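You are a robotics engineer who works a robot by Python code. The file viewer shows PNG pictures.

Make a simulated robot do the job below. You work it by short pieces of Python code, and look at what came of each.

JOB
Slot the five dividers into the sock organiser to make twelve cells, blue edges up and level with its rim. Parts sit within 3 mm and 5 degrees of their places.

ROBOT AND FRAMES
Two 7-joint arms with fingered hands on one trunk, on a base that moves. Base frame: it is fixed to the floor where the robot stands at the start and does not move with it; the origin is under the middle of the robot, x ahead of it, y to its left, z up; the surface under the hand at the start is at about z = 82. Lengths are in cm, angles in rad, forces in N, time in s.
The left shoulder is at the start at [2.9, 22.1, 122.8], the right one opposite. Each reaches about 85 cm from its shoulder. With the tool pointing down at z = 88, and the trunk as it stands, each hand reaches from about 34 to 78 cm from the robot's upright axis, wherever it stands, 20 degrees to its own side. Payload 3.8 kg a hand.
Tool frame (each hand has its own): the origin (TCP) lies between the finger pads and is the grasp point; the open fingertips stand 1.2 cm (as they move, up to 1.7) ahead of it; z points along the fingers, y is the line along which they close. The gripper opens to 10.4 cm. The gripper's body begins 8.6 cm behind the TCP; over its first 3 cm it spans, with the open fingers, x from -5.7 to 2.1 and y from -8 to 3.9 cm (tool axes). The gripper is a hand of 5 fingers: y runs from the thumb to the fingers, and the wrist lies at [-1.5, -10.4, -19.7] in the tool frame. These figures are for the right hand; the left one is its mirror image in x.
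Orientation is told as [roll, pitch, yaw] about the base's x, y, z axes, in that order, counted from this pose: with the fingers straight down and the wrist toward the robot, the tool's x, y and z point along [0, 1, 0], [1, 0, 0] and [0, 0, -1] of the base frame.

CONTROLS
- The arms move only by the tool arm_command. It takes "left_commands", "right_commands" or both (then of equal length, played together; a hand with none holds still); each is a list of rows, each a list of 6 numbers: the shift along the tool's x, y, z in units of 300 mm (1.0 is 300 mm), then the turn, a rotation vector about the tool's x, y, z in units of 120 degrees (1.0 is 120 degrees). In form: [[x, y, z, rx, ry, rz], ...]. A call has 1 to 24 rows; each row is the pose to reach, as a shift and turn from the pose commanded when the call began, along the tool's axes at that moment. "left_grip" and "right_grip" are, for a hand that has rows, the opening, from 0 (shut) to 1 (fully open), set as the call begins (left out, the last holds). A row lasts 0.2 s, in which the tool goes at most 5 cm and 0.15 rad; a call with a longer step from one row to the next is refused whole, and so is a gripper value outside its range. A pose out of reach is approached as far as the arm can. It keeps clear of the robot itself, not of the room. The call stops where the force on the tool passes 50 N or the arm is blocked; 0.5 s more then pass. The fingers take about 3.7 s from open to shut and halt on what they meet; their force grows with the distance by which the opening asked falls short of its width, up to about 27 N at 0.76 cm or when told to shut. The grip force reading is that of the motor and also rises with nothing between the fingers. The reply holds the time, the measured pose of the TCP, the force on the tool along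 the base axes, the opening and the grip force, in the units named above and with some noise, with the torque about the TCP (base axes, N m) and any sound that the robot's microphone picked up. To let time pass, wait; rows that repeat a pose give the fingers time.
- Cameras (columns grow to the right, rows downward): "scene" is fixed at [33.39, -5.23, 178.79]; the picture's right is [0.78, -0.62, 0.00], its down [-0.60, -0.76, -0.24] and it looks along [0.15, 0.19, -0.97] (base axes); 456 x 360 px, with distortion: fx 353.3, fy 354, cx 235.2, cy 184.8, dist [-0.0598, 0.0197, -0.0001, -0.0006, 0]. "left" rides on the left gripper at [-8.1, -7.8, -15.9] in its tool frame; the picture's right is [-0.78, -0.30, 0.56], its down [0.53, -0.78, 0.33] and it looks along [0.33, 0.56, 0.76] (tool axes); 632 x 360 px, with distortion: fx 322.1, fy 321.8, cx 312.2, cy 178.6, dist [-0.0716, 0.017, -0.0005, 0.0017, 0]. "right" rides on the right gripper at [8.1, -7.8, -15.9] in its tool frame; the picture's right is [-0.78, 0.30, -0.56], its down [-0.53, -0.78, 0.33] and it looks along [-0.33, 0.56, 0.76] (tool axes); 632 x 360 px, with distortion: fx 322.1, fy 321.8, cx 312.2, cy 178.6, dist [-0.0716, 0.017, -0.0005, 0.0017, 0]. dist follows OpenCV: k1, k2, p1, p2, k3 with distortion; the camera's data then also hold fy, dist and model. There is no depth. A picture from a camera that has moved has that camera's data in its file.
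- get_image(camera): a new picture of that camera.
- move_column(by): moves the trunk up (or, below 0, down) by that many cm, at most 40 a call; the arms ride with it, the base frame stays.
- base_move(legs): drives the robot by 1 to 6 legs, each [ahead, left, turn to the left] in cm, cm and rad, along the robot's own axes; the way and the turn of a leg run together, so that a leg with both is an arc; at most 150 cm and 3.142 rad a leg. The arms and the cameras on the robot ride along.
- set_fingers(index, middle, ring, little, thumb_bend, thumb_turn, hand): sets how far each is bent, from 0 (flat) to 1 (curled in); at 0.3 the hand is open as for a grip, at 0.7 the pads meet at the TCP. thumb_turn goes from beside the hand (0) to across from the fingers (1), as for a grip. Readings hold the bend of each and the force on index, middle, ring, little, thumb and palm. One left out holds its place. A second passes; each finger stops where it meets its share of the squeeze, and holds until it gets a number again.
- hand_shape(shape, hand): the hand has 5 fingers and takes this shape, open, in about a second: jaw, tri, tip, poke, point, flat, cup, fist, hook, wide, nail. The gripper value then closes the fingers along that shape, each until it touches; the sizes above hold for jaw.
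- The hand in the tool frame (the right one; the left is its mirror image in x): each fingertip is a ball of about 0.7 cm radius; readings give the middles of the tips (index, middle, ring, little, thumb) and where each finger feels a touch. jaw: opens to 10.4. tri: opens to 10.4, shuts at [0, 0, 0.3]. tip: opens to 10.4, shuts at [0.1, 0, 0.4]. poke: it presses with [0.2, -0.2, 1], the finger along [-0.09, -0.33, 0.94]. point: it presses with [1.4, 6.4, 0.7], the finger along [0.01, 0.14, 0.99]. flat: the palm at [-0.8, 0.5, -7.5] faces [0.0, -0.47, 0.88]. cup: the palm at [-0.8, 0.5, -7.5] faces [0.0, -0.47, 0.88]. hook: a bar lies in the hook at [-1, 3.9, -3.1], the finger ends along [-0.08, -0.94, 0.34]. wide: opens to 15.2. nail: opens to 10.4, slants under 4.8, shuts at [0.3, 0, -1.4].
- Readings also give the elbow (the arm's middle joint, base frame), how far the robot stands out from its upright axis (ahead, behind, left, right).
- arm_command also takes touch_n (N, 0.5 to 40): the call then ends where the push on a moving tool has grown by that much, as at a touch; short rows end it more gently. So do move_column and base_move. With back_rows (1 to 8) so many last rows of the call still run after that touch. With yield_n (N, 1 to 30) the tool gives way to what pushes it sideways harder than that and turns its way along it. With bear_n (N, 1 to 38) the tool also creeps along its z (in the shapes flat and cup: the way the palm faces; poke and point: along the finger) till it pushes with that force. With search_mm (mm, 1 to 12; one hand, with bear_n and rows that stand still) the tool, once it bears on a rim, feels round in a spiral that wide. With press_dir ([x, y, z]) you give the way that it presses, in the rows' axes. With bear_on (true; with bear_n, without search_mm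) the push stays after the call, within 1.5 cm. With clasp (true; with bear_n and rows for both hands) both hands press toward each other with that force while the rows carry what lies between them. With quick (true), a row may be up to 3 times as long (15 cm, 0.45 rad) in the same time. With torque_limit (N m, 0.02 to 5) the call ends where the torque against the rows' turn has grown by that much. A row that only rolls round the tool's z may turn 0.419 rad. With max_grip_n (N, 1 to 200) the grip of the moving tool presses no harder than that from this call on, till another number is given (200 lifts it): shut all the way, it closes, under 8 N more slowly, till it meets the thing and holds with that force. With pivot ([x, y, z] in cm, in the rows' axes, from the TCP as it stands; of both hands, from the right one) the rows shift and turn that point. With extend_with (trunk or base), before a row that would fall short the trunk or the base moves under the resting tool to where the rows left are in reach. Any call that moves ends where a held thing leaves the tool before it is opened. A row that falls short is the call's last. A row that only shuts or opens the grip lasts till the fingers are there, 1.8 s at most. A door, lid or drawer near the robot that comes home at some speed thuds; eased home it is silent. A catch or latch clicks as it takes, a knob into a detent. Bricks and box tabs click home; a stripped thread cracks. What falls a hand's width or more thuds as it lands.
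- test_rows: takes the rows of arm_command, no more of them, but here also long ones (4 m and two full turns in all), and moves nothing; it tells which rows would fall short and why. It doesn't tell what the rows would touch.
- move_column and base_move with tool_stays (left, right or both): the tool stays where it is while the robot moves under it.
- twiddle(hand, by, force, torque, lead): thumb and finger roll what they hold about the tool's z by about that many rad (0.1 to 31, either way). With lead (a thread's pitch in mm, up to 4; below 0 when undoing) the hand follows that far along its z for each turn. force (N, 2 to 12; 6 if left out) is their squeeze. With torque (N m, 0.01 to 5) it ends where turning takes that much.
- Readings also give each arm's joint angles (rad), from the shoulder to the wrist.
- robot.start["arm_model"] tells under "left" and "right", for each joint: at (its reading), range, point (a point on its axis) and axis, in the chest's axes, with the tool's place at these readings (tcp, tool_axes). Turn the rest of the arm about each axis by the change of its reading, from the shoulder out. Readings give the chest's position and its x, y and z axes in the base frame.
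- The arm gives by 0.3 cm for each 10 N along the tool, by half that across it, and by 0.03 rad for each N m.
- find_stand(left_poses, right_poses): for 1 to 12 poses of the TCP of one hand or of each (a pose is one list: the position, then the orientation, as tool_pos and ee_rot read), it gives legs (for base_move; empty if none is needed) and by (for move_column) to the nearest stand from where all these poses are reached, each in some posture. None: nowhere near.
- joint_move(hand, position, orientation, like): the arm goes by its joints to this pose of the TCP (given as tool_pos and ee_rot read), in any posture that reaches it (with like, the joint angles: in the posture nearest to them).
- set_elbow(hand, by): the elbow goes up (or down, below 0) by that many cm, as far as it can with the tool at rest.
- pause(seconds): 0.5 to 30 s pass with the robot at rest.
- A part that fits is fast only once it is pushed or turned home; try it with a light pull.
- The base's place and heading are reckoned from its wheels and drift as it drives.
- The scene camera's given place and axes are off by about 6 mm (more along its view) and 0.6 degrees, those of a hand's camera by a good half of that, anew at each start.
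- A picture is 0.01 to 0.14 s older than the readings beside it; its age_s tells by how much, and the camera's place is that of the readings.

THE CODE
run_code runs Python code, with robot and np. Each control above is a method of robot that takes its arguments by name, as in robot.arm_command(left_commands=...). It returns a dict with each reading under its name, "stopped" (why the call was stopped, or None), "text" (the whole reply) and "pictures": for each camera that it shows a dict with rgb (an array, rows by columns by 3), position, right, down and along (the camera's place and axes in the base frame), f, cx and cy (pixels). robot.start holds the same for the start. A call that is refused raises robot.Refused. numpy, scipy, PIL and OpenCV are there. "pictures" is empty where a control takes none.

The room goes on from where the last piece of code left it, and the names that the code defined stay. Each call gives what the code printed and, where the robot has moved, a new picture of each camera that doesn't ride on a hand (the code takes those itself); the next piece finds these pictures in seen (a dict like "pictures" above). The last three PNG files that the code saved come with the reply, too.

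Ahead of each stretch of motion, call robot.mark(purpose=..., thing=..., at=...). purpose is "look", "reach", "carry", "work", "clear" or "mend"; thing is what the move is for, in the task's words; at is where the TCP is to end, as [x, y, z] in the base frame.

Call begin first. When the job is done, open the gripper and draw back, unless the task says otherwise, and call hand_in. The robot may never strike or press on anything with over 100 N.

Request:
begin()

```text
The code runs in /workdir/runs/start0.
clock: 0.0
left_tool_pos: [38.59, 31.21, 109.85]
left_ee_rot: [0.001, 0.0, 0.002]
left_wrist_force: [0.1, -0.1, 0.6]
left_ft_torque: [-0.01, 0.0, 0.0]
left_gripper_width: 10.38
left_gripper_force: 0.1
left_shape: jaw
left_bend: [0.3, 0.3, 0.3, 0.3, 0.3, 0.97]
left_finger forces: [0.1, 0.1, 0.0, 0.0, 0.1, 0.0]
left_fingertips: [[-0.65, 5.72, 0.34], [1.05, 5.91, 0.32], [2.75, 5.96, 0.02], [4.37, 5.74, -1.91], [0.06, -5.85, 0.23]]
left_joint angles: [0.342, 0.7, 0.293, 2.396, 0.84, -1.991, 0.361]
left_elbow: [11.35, 41.73, 102.69]
right_tool_pos: [48.36, -11.64, 106.48]
right_ee_rot: [0.001, 0.002, 0.0]
right_wrist_force: [0.3, 0.0, 1.0]
right_ft_torque: [0.0, 0.0, -0.04]
right_gripper_width: 10.34
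right_gripper_force: 0.1
right_shape: jaw
right_bend: [0.3, 0.3, 0.3, 0.3, 0.3, 0.97]
right_finger forces: [0.0, 0.1, 0.0, 0.0, 0.1, 0.0]
right_fingertips: [[0.62, 5.79, 0.34], [-1.06, 5.88, 0.5], [-2.75, 5.85, 0.0], [-4.35, 5.65, -1.96], [-0.01, -5.91, 0.31]]
right_joint angles: [1.223, 0.78, -1.019, 2.093, -2.306, 1.651, -2.07]
right_elbow: [24.11, -40.78, 115.33]
trunk travel left (down, up): [-30.2, 15.5]
robot x, y, heading: [-0.18, -0.24, -0.004]
stands out: [55.9, 37.7, 49.2, 48.1]
chest position: [-1.19, 0.08, 123.03]
chest axes: [[0.9979, 0.0, -0.0648], [0.0, 1.0, 0.0], [0.0648, 0.0, 0.9979]]
at 0 s; pictures: scene
```

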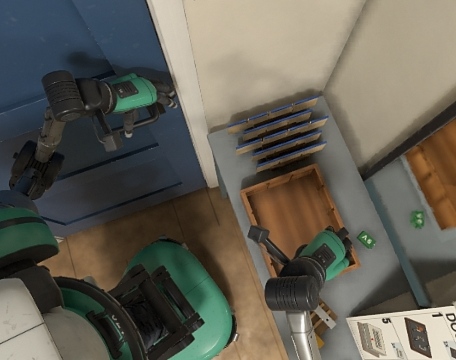

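```python
from PIL import Image
import cv2, json
print(robot.start.keys())
def save(p,name,scale=1,crop=None):
    im=Image.fromarray(p['rgb'])
    if crop: im=im.crop(crop)
    if scale!=1: im=im.resize((int(im.width*scale),int(im.height*scale)),Image.LANCZOS)
    im.save(name)
P={}
for c in ['scene','left','right']:
    r=robot.get_image(camera=c)
    P[c]=r['pictures'][c]
    print({k:v for k,v in P[c].items() if k!='rgb'})
save(P['scene'],'s.png',3)
save(P['left'],'l.png',2)
save(P['right'],'r.png',2)
print(robot.start['arm_model'])
```

```text
dict_keys(['stopped', 'text', 'clock', 'left_tool_pos', 'left_ee_rot', 'left_wrist_force', 'left_ft_torque', 'left_gripper_width', 'left_gripper_force', 'left_shape', 'left_bend', 'left_finger forces', 'left_fingertips', 'left_joint angles', 'left_elbow', 'right_tool_pos', 'right_ee_rot', 'right_wrist_force', 'right_ft_torque', 'right_gripper_width', 'right_gripper_force', 'right_shape', 'right_bend', 'right_finger forces', 'right_fingertips', 'right_joint angles', 'right_elbow', 'trunk travel left (down, up)', 'robot x, y, heading', 'stands out', 'chest position', 'chest axes', 'pictures', 'arm_model'])
{'position': array([ 33.39,  -5.23, 178.79]), 'right': array([ 0.784 , -0.6207,  0.    ]), 'down': array([-0.6029, -0.7615, -0.238 ]), 'along': array([ 0.1477,  0.1866, -0.9713]), 'f': 353.3, 'cx': 235.2, 'cy': 184.8, 'fy': 354.0, 'dist': array([-0.0598,  0.0197, -0.0001, -0.0006,  0.    ]), 'model': 'radial', 'age_s': 0.072}
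{'position': array([ 31.  ,  23.09, 125.85]), 'right': array([-0.2955, -0.7772, -0.5556]), 'down': array([-0.7774,  0.5336, -0.333 ]), 'along': array([ 0.5553,  0.3334, -0.7619]), 'f': 322.1, 'cx': 312.2, 'cy': 178.6, 'fy': 321.8, 'dist': array([-0.0716,  0.017 , -0.0005,  0.0017,  0.    ]), 'model': 'radial', 'age_s': 0.024}
{'position': array([ 40.48,  -3.47, 122.45]), 'right': array([ 0.296, -0.776,  0.557]), 'down': array([-0.7768, -0.5349, -0.3325]), 'along': array([ 0.5559, -0.3343, -0.7611]), 'f': 322.1, 'cx': 312.2, 'cy': 178.6, 'fy': 321.8, 'dist': array([-0.0716,  0.017 , -0.0005,  0.0017,  0.    ]), 'model': 'radial', 'age_s': 0.025}
{'left': {'at': [0.34191, 0.70005, 0.29322, 2.39581, 0.83933, -1.9909, 0.36181], 'range': [[-1.15192, 2.96706], [-0.40143, 2.56563], [-2.56563, 2.56563], [0.03491, 2.51327], [-2.86234, 2.86234], [-2.00713, 2.00713], [-3.00197, 3.00197]], 'point': [[3.98, 15.2, 0.03], [3.98, 22.11, 0.03], [6.22, 27.75, -6.29], [13.95, 41.57, -19.55], [20.29, 39.95, -10.82], [28.79, 32.74, 8.49], [32.38, 32.74, 4.33]], 'axis': [[0.0, -1.0, 0.0], [0.9421, 0.0, 0.3355], [-0.2566, -0.6442, 0.7205], [0.4791, -0.7322, -0.4841], [-0.3812, 0.3232, -0.8662], [-0.2683, -0.9352, -0.2309], [-0.6523, 0.0, 0.758]], 'slides': [False, False, False, False, False, False, False], 'tcp': [40.49, 31.24, -10.51], 'tool_axes': [[0.0001, 1.0, 0.0], [0.9979, -0.0001, 0.0648], [0.0648, 0.0, -0.9979]]}, 'right': {'at': [1.224, 0.78016, -1.01857, 2.09195, -2.30541, 1.65021, -2.07048], 'range': [[-1.15192, 2.96706], [-0.40143, 2.56563], [-2.56563, 2.56563], [0.03491, 2.51327], [-2.86234, 2.86234], [-2.00713, 2.00713], [-3.00197, 3.00197]], 'point': [[3.98, -15.21, 0.02], [3.98, -22.11, 0.02], [9.83, -28.28, -2.09], [25.69, -40.87, -6.17], [31.75, -32.6, -2.46], [38.67, -13.08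, 5.83], [42.26, -13.08, 1.66]], 'axis': [[0.0, -1.0, 0.0], [-0.3397, 0.0, -0.9405], [0.6685, -0.7034, -0.2414], [-0.0579, -0.3729, 0.9261], [0.3102, 0.875, 0.3717], [-0.6654, 0.4791, -0.5724], [0.6522, 0.0001, -0.758]], 'slides': [False, False, False, False, False, False, False], 'tcp': [50.37, -11.58, -13.18], 'tool_axes': [[-0.0001, 1.0, 0.0001], [0.9979, 0.0001, 0.0647], [0.0647, 0.0001, -0.9979]]}}
at 0 s; pictures: s.png, l.png, r.png
```

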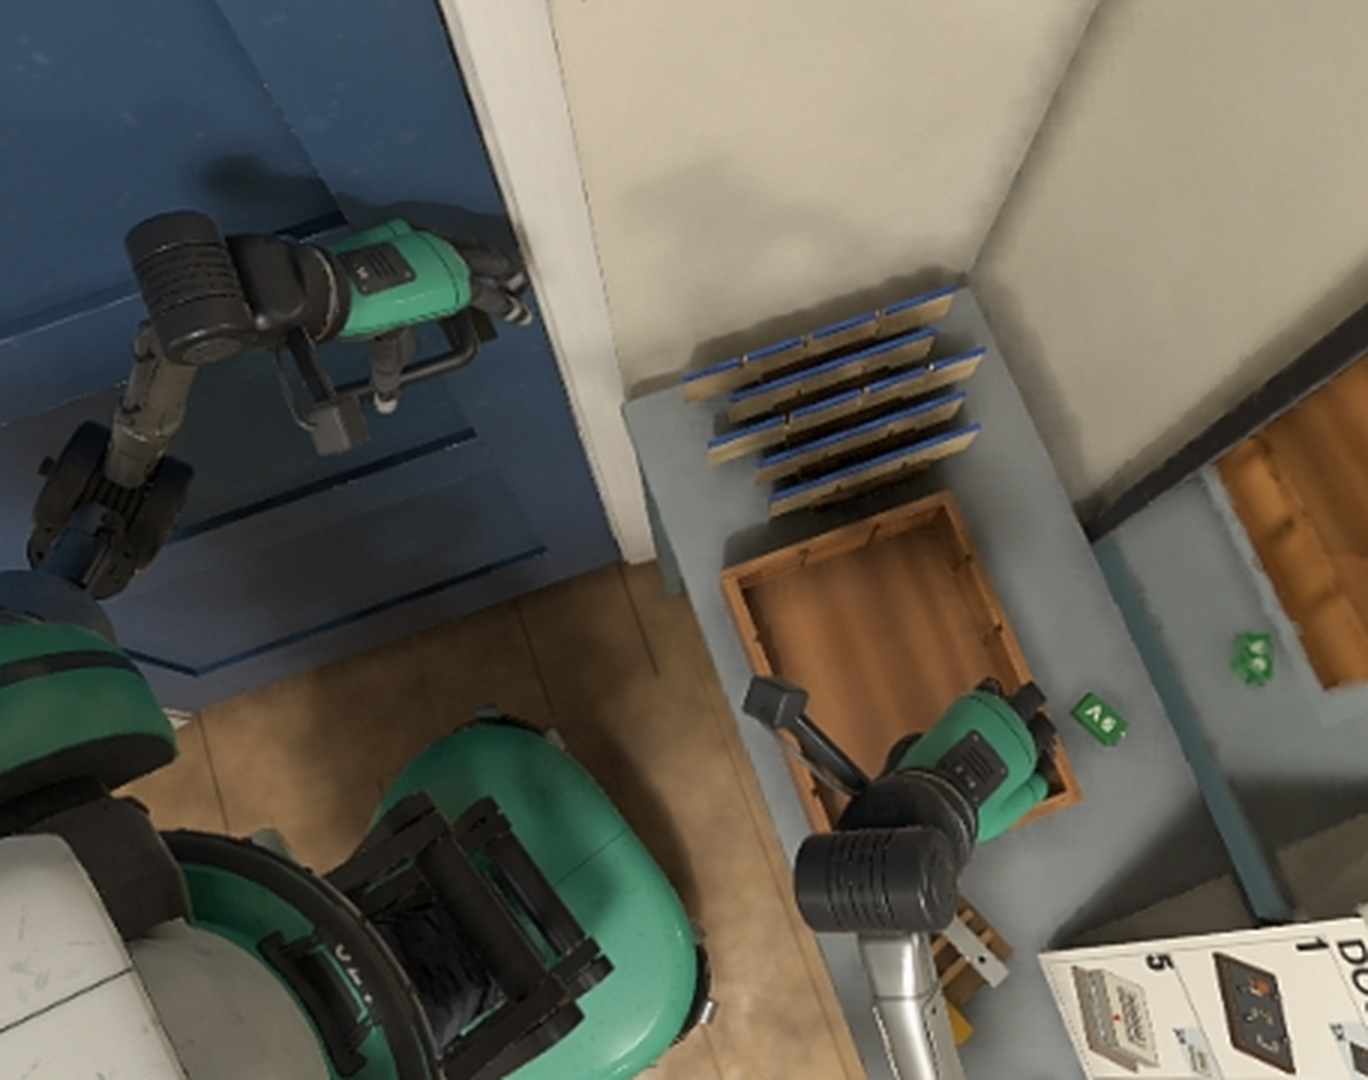

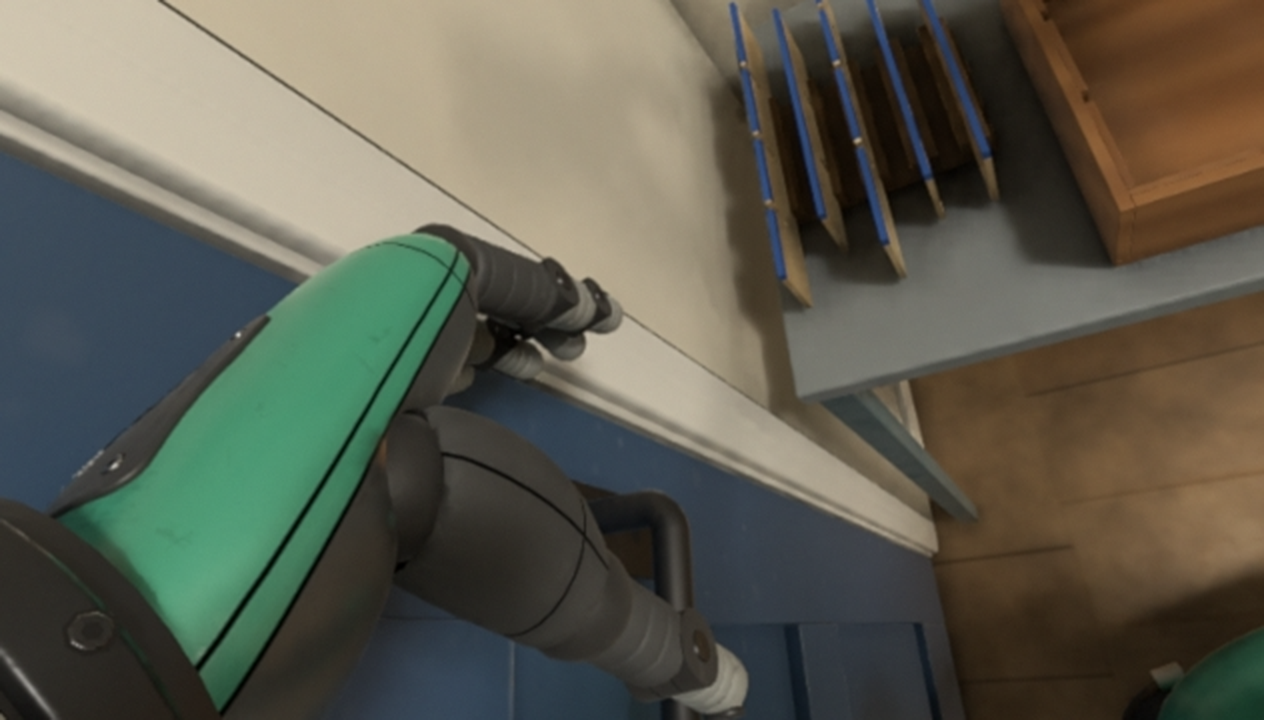

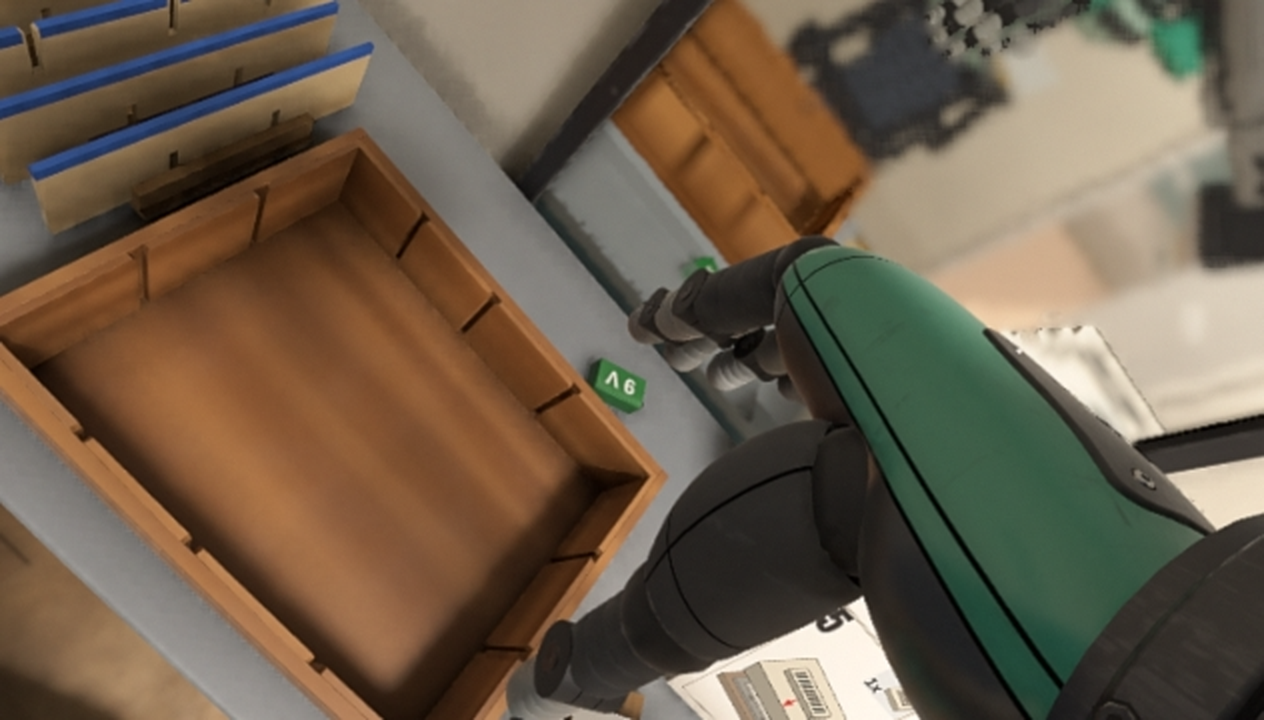

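```python
from scipy.spatial.transform import Rotation as Rot
from scipy.optimize import least_squares
np.set_printoptions(precision=3,suppress=True,linewidth=160)
def K(p): return np.array([[p['f'],0,p['cx']],[0,p['fy'],p['cy']],[0,0,1.]])
def Rc(p): return np.array([p['right'],p['down'],p['along']])
def ray(p,uv):
    x=cv2.undistortPoints(np.array(uv,float).reshape(-1,1,2),K(p),np.array(p['dist'])).reshape(-1,2)
    d=np.c_[x,np.ones(len(x))]@Rc(p)
    return d/np.linalg.norm(d,axis=1)[:,None]
def onz(p,uv,z):
    d=ray(p,uv); o=np.array(p['position'])
    return o+d*((z-o[2])/d[:,2])[:,None]
def proj(p,X):
    X=np.array(X,float).reshape(-1,3)
    c=(X-p['position'])@Rc(p).T
    uv,_=cv2.projectPoints(c,np.zeros(3),np.zeros(3),K(p),np.array(p['dist']))
    return uv.reshape(-1,2)
def tri(obs):
    A=np.zeros((3,3));b=np.zeros(3)
    for p,uv in obs:
        d=ray(p,uv)[0];M=np.eye(3)-np.outer(d,d);A+=M;b+=M@p['position']
    X=np.linalg.solve(A,b)
    return X,[ (proj(p,X)[0]-uv).round(1) for p,uv in obs]
from PIL import ImageDraw
def zoom(p,name,box,s=6,grid=10,pts=None,lines=None,gain=1.0):
    a=np.clip((p['rgb']/255.)**(1/gain)*255,0,255).astype(np.uint8)
    im=Image.fromarray(a).crop(box); im=im.resize((im.width*s,im.height*s),Image.BICUBIC)
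    d=ImageDraw.Draw(im)
    f=lambda u,v:((u+.5-box[0])*s,(v+.5-box[1])*s)
    if grid:
        for u in range((box[0]//grid+1)*grid,box[2],grid):
            x=f(u,0)[0]; d.line([x,0,x,8],fill='yellow'); d.text((x+2,8),str(u),fill='yellow')
            for v in range((box[1]//grid+1)*grid,box[3],grid):
                y=f(0,v)[1]; d.point([(x,y),(x+1,y),(x-1,y),(x,y+1),(x,y-1)],fill='yellow')
        for v in range((box[1]//grid+1)*grid,box[3],grid):
            y=f(0,v)[1]; d.line([0,y,8,y],fill='yellow'); d.text((10,y-5),str(v),fill='yellow')
    if pts is not None:
        for u,v in pts:
            x,y=f(u,v); d.ellipse([x-2,y-2,x+2,y+2],outline='red')
    if lines is not None:
        for L in lines:
            d.line([f(u,v) for u,v in L],fill=(0,255,0))
    im.save(name)
zoom(P['scene'],'a.png',(215,85,345,185),10,gain=1.3)
zoom(P['scene'],'b.png',(230,155,380,290),8,gain=1.3)
zoom(P['left'],'c.png',(350,0,632,170),5,gain=1.3)
```

```text
at 0 s; pictures: a.png, b.png, c.png
```

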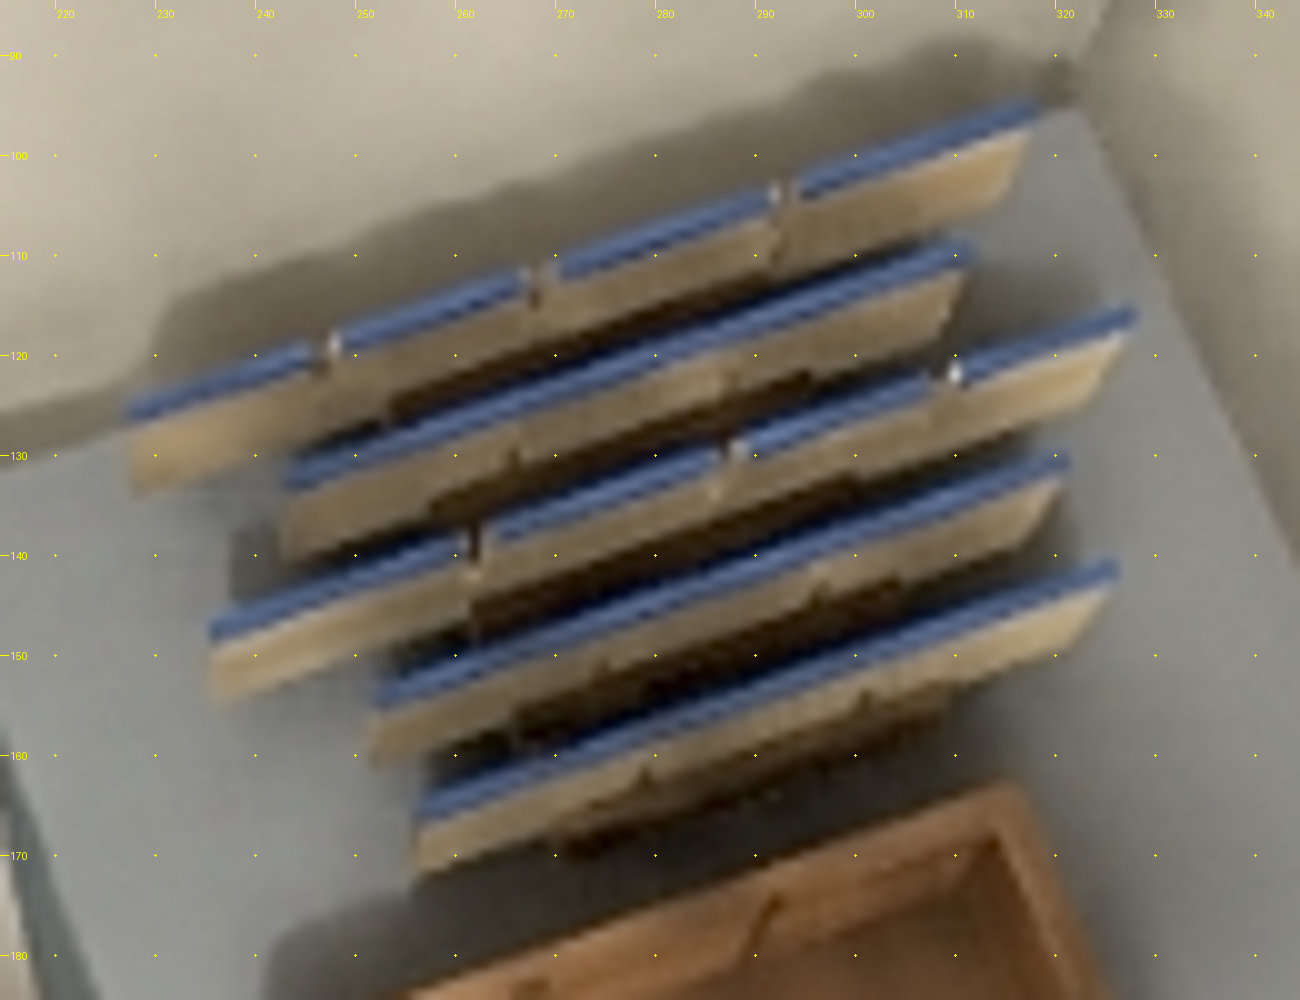

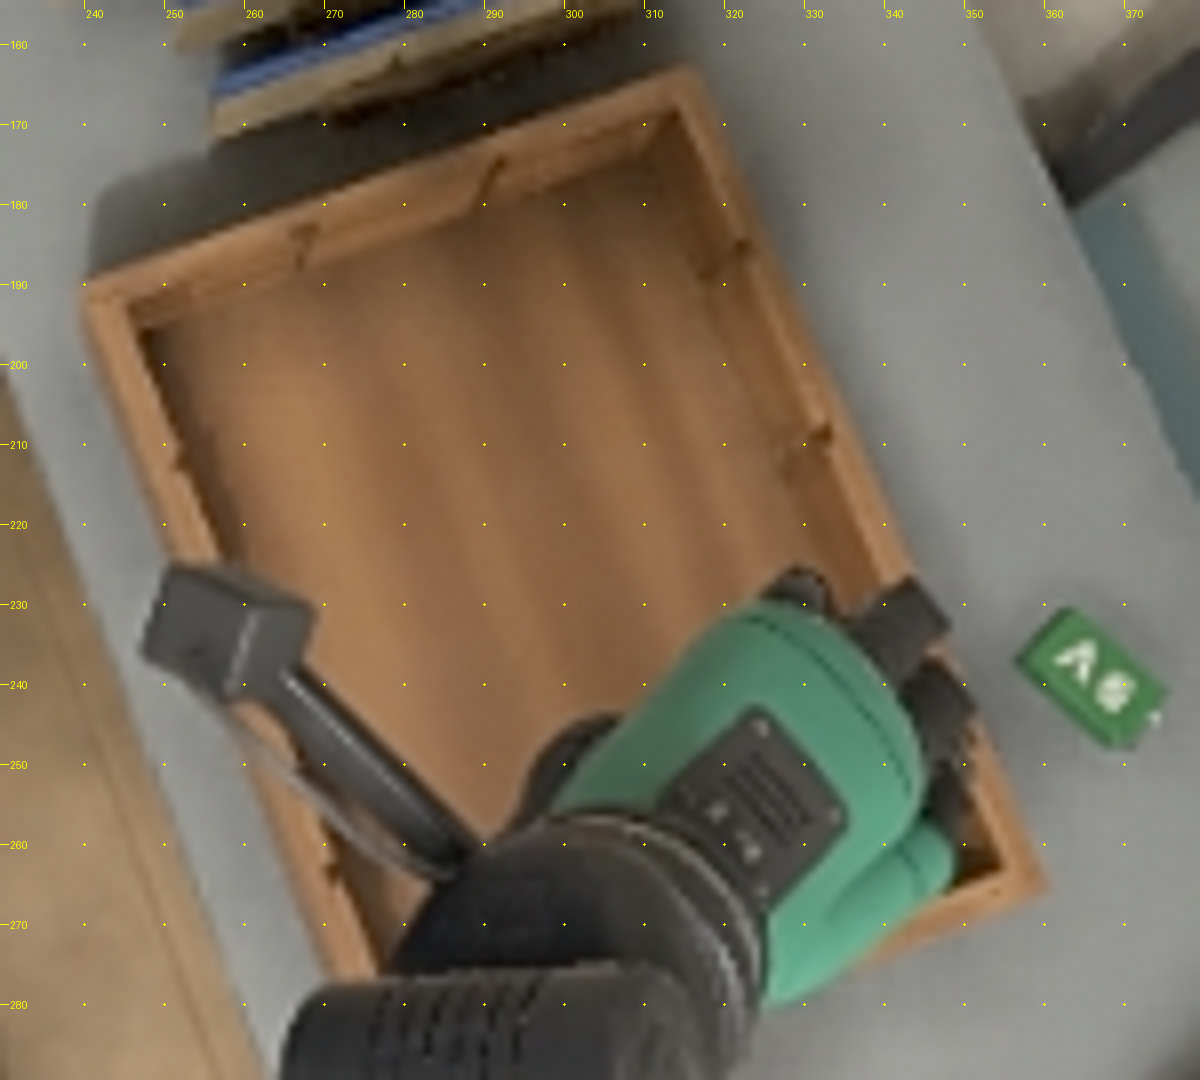

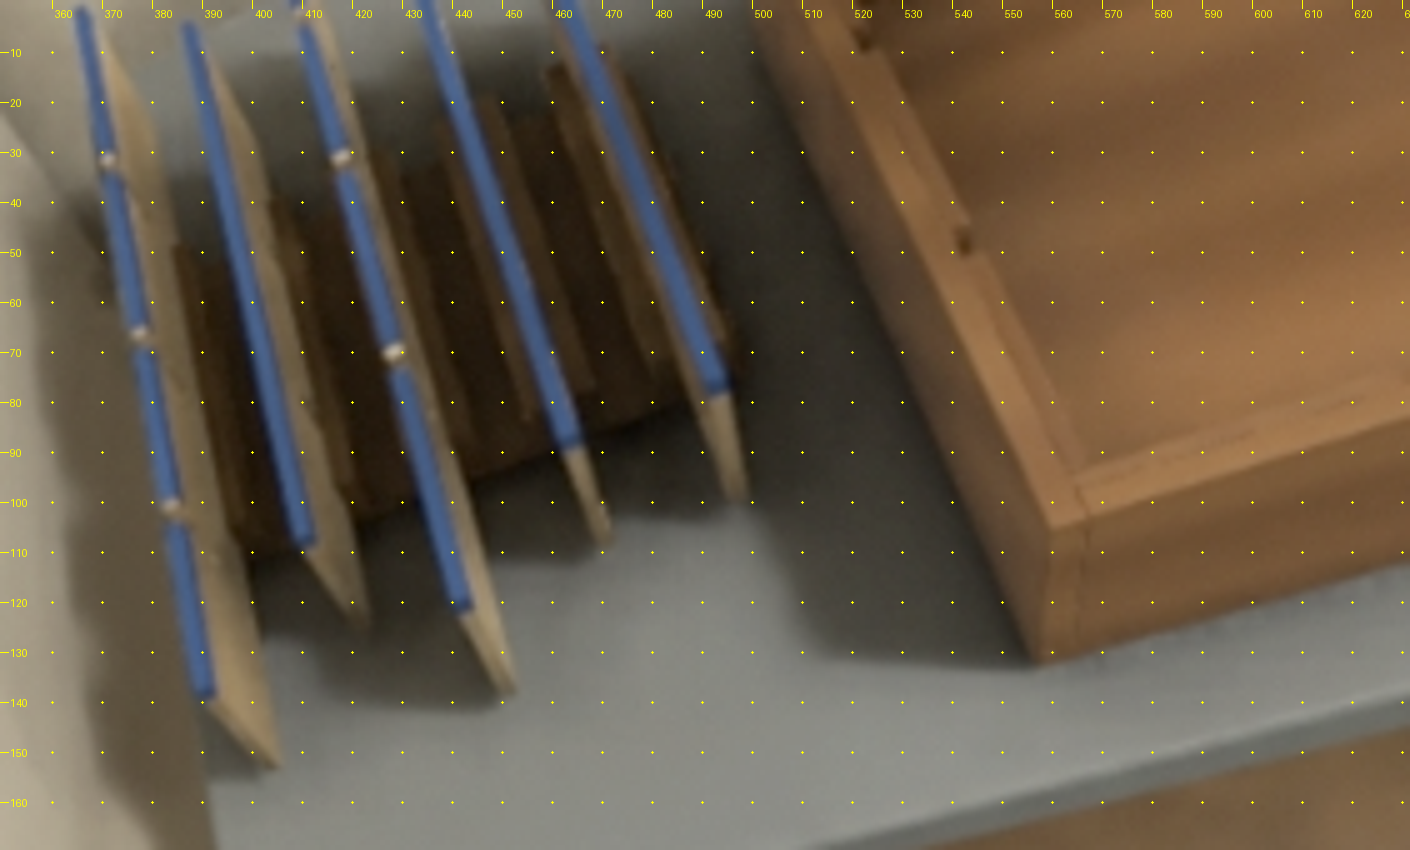

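```python
zoom(P['right'],'a.png',(0,0,220,190),6,gain=1.3)
zoom(P['right'],'b.png',(150,50,350,260),6,gain=1.3)
zoom(P['right'],'c.png',(0,170,340,360),4,gain=1.3)
```

```text
at 0 s; pictures: a.png, b.png, c.png
```

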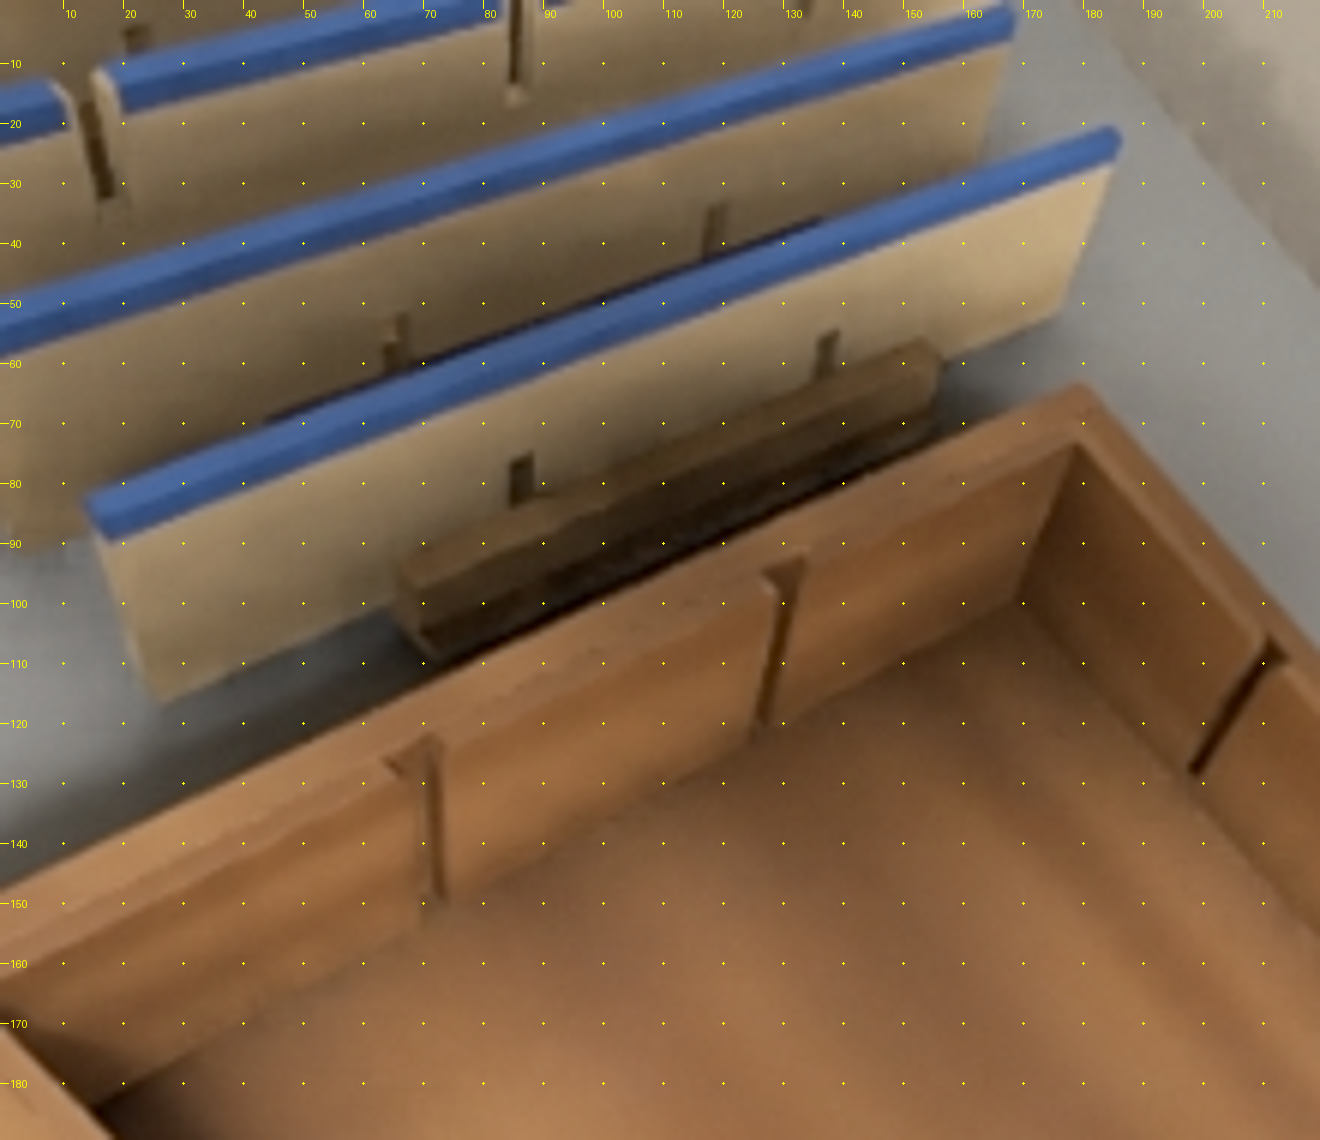

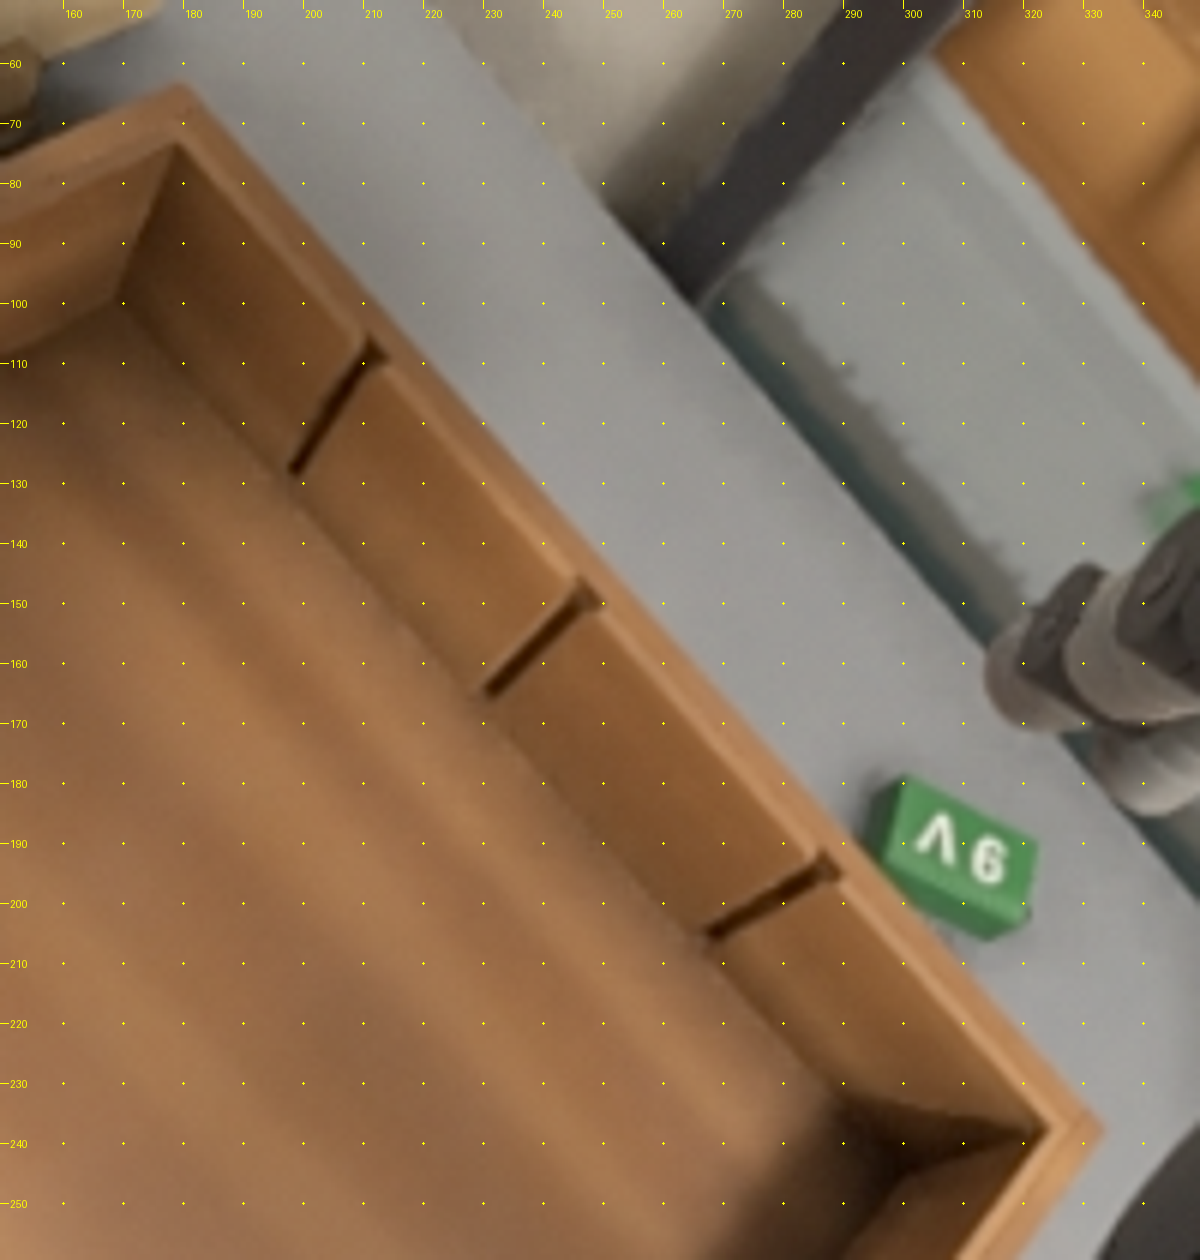

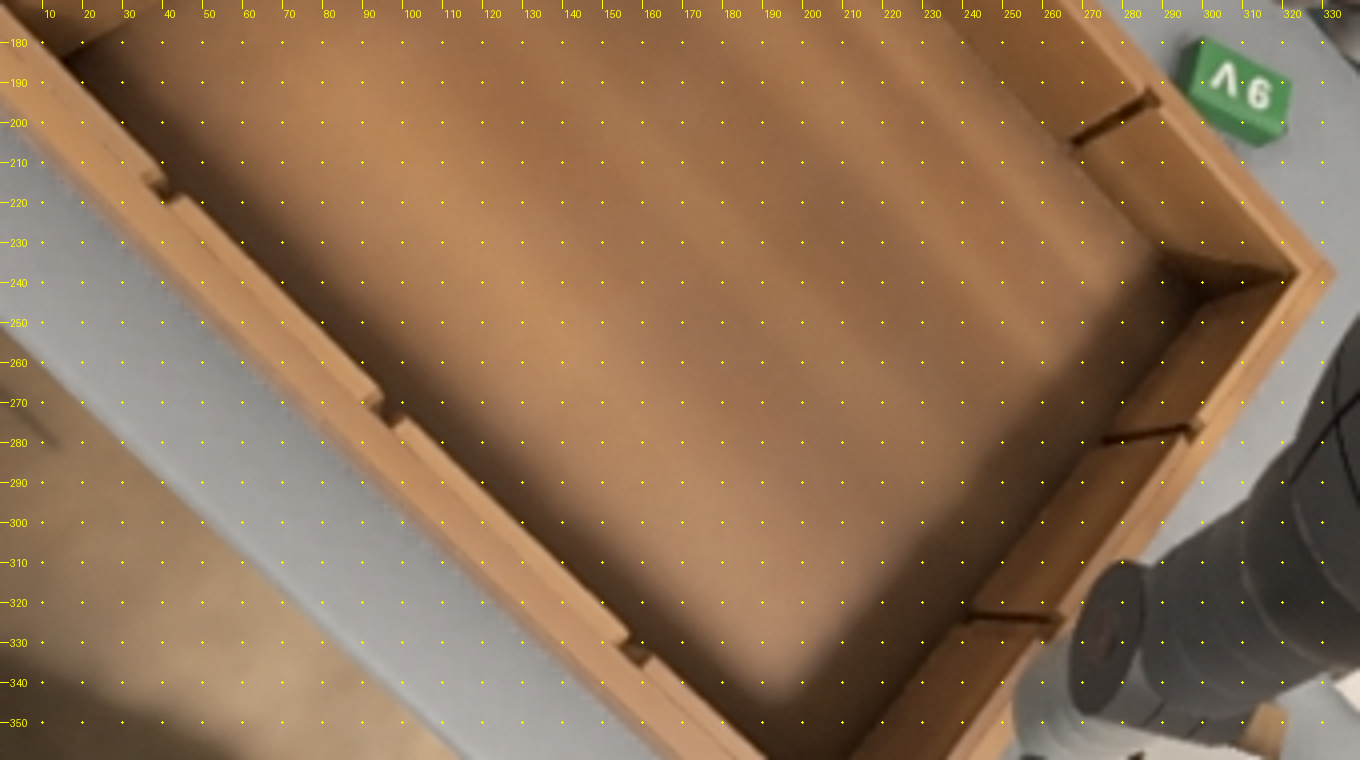

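```python
S,L,R=P['scene'],P['left'],P['right']
print('box far-left outer',tri([(S,(316,162.3)),(R,(180,63))]))
print('box far-right outer',tri([(S,(360.5,265.5)),(R,(333.5,237.5))]))
print('box near-left outer',tri([(S,(239,190.5)),(L,(560,105))]))
print('D1 near',tri([(S,(256.3,165)),(L,(492.5,76)),(R,(15,83.5))]))
print('D1 far',tri([(S,(326,141.2)),(R,(185.3,21.5))]))
print('D2 far',tri([(S,(321,130.2)),(R,(167.7,1.5))]))
print('D2 near',tri([(S,(252,153.8)),(L,(463.5,87.5))]))
print('D3 near',tri([(S,(235.5,147.3)),(L,(441.5,120.5))]))
print('D4 near',tri([(S,(243,132)),(L,(410,107.5))]))
print('D4 far',tri([(S,(311.3,109)),(L,(387,4))]))
print('D5 near',tri([(S,(227,125.3)),(L,(390,138))]))
print('D5 far',tri([(S,(318.3,95)),(L,(365.5,1))]))
print('table',onz(L,[(557.5,132.5)],82))
for z in [87,88]:
  print(z)
  print(onz(R,[(180,63),(333.5,237.5),(179,73),(324.5,237.5),(211,108.5),(246.5,149),(286,194.5),(41,217),(96,272),(158,332),(68,124.5),(130,93.5),(298,277),(263,326)],z))
```

```text
box far-left outer (array([67.554,  3.525, 89.503]), [array([-0.3, -0.2]), array([0.9, 0.4])])
box far-right outer (array([ 58.512, -23.585,  89.787]), [array([-0.1,  0.1]), array([-0. , -0.2])])
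box near-left outer (array([46.752, 10.018, 90.41 ]), [array([ 0.1, -0.4]), array([1.1, 0.4])])
D1 near (array([54.375, 12.559, 90.154]), [array([-0.4,  0.3]), array([0.6, 0.7]), array([ 2., -2.])])
D1 far (array([73.555,  6.336, 89.64 ]), [array([-0.6, -0.3]), array([1.3, 0.6])])
D2 far (array([74.659,  9.543, 89.513]), [array([-0.5, -0.3]), array([1.3, 0.5])])
D2 near (array([55.621, 15.687, 89.923]), [array([-0.,  0.]), array([-0.1, -0. ])])
D3 near (array([53.424, 19.939, 89.753]), [array([ 0. , -0.3]), array([0.7, 0.1])])
D4 near (array([57.665, 22.055, 89.922]), [array([-0. , -0.3]), array([0.6, 0. ])])
D4 far (array([76.392, 15.652, 90.609]), [array([-0.1, -0.7]), array([ 1.3, -0.1])])
D5 near (array([55.503, 26.295, 89.807]), [array([-0. , -0.3]), array([0.6, 0. ])])
D5 far (array([80.836, 17.694, 90.438]), [array([-0.2, -0.8]), array([ 1.4, -0.1])])
table [[47.666  9.412 82.   ]]
87
[[ 69.581   4.164  87.   ]
 [ 60.025 -25.315  87.   ]
 [ 68.149   3.451  87.   ]
 [ 59.278 -23.927  87.   ]
 [ 66.416  -2.229  87.   ]
 [ 64.279  -8.754  87.   ]
 [ 61.734 -16.289  87.   ]
 [ 45.818   4.372  87.   ]
 [ 43.717  -2.15   87.   ]
 [ 41.244  -9.763  87.   ]
 [ 54.646   8.135  87.   ]
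 [ 61.657   5.916  87.   ]
 [ 52.588 -22.006  87.   ]
 [ 45.697 -19.826  87.   ]]
88
[[ 68.76    3.949  88.   ]
 [ 59.474 -24.699  88.   ]
 [ 67.369   3.256  88.   ]
 [ 58.748 -23.35   88.   ]
 [ 65.684  -2.264  88.   ]
 [ 63.608  -8.605  88.   ]
 [ 61.134 -15.927  88.   ]
 [ 45.667   4.15   88.   ]
 [ 43.626  -2.187  88.   ]
 [ 41.223  -9.585  88.   ]
 [ 54.246   7.808  88.   ]
 [ 61.06    5.651  88.   ]
 [ 52.246 -21.483  88.   ]
 [ 45.55  -19.365  88.   ]]
at 0 s; pictures: none, as the robot has not moved
```

```python
def grab(c,n=8):
    ps=[robot.get_image(camera=c) for _ in range(n)]
    q=[r['pictures'][c] for r in ps]
    p=dict(q[-1])
    p['rgbf']=np.mean([x['rgb'].astype(np.float32) for x in q],0)
    p['rgb']=np.clip(p['rgbf']+.5,0,255).astype(np.uint8)
    for k in ['position','right','down','along']: p[k]=np.mean([x[k] for x in q],0)
    p['sd']=np.std([x['position'] for x in q],0)
    p['keys']=list(ps[-1].keys()); p['text']=ps[-1]['text']
    return p
S0=grab('scene');L0=grab('left');R0=grab('right')
print(R0['keys'],R0['text'],R0['sd'],R0['position'],R0['along'])
zoom(R0,'a.png',(55,65,145,155),14,gain=1.3)
zoom(R0,'b.png',(0,0,100,70),13,gain=1.5)
zoom(R0,'c.png',(80,255,175,345),13,gain=1.3)
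```

```text
['stopped', 'text', 'taken', 'pictures'] taken [0. 0. 0.] [ 40.48  -3.47 122.45] [ 0.556 -0.334 -0.761]
at 0 s; pictures: a.png, b.png, c.png
```

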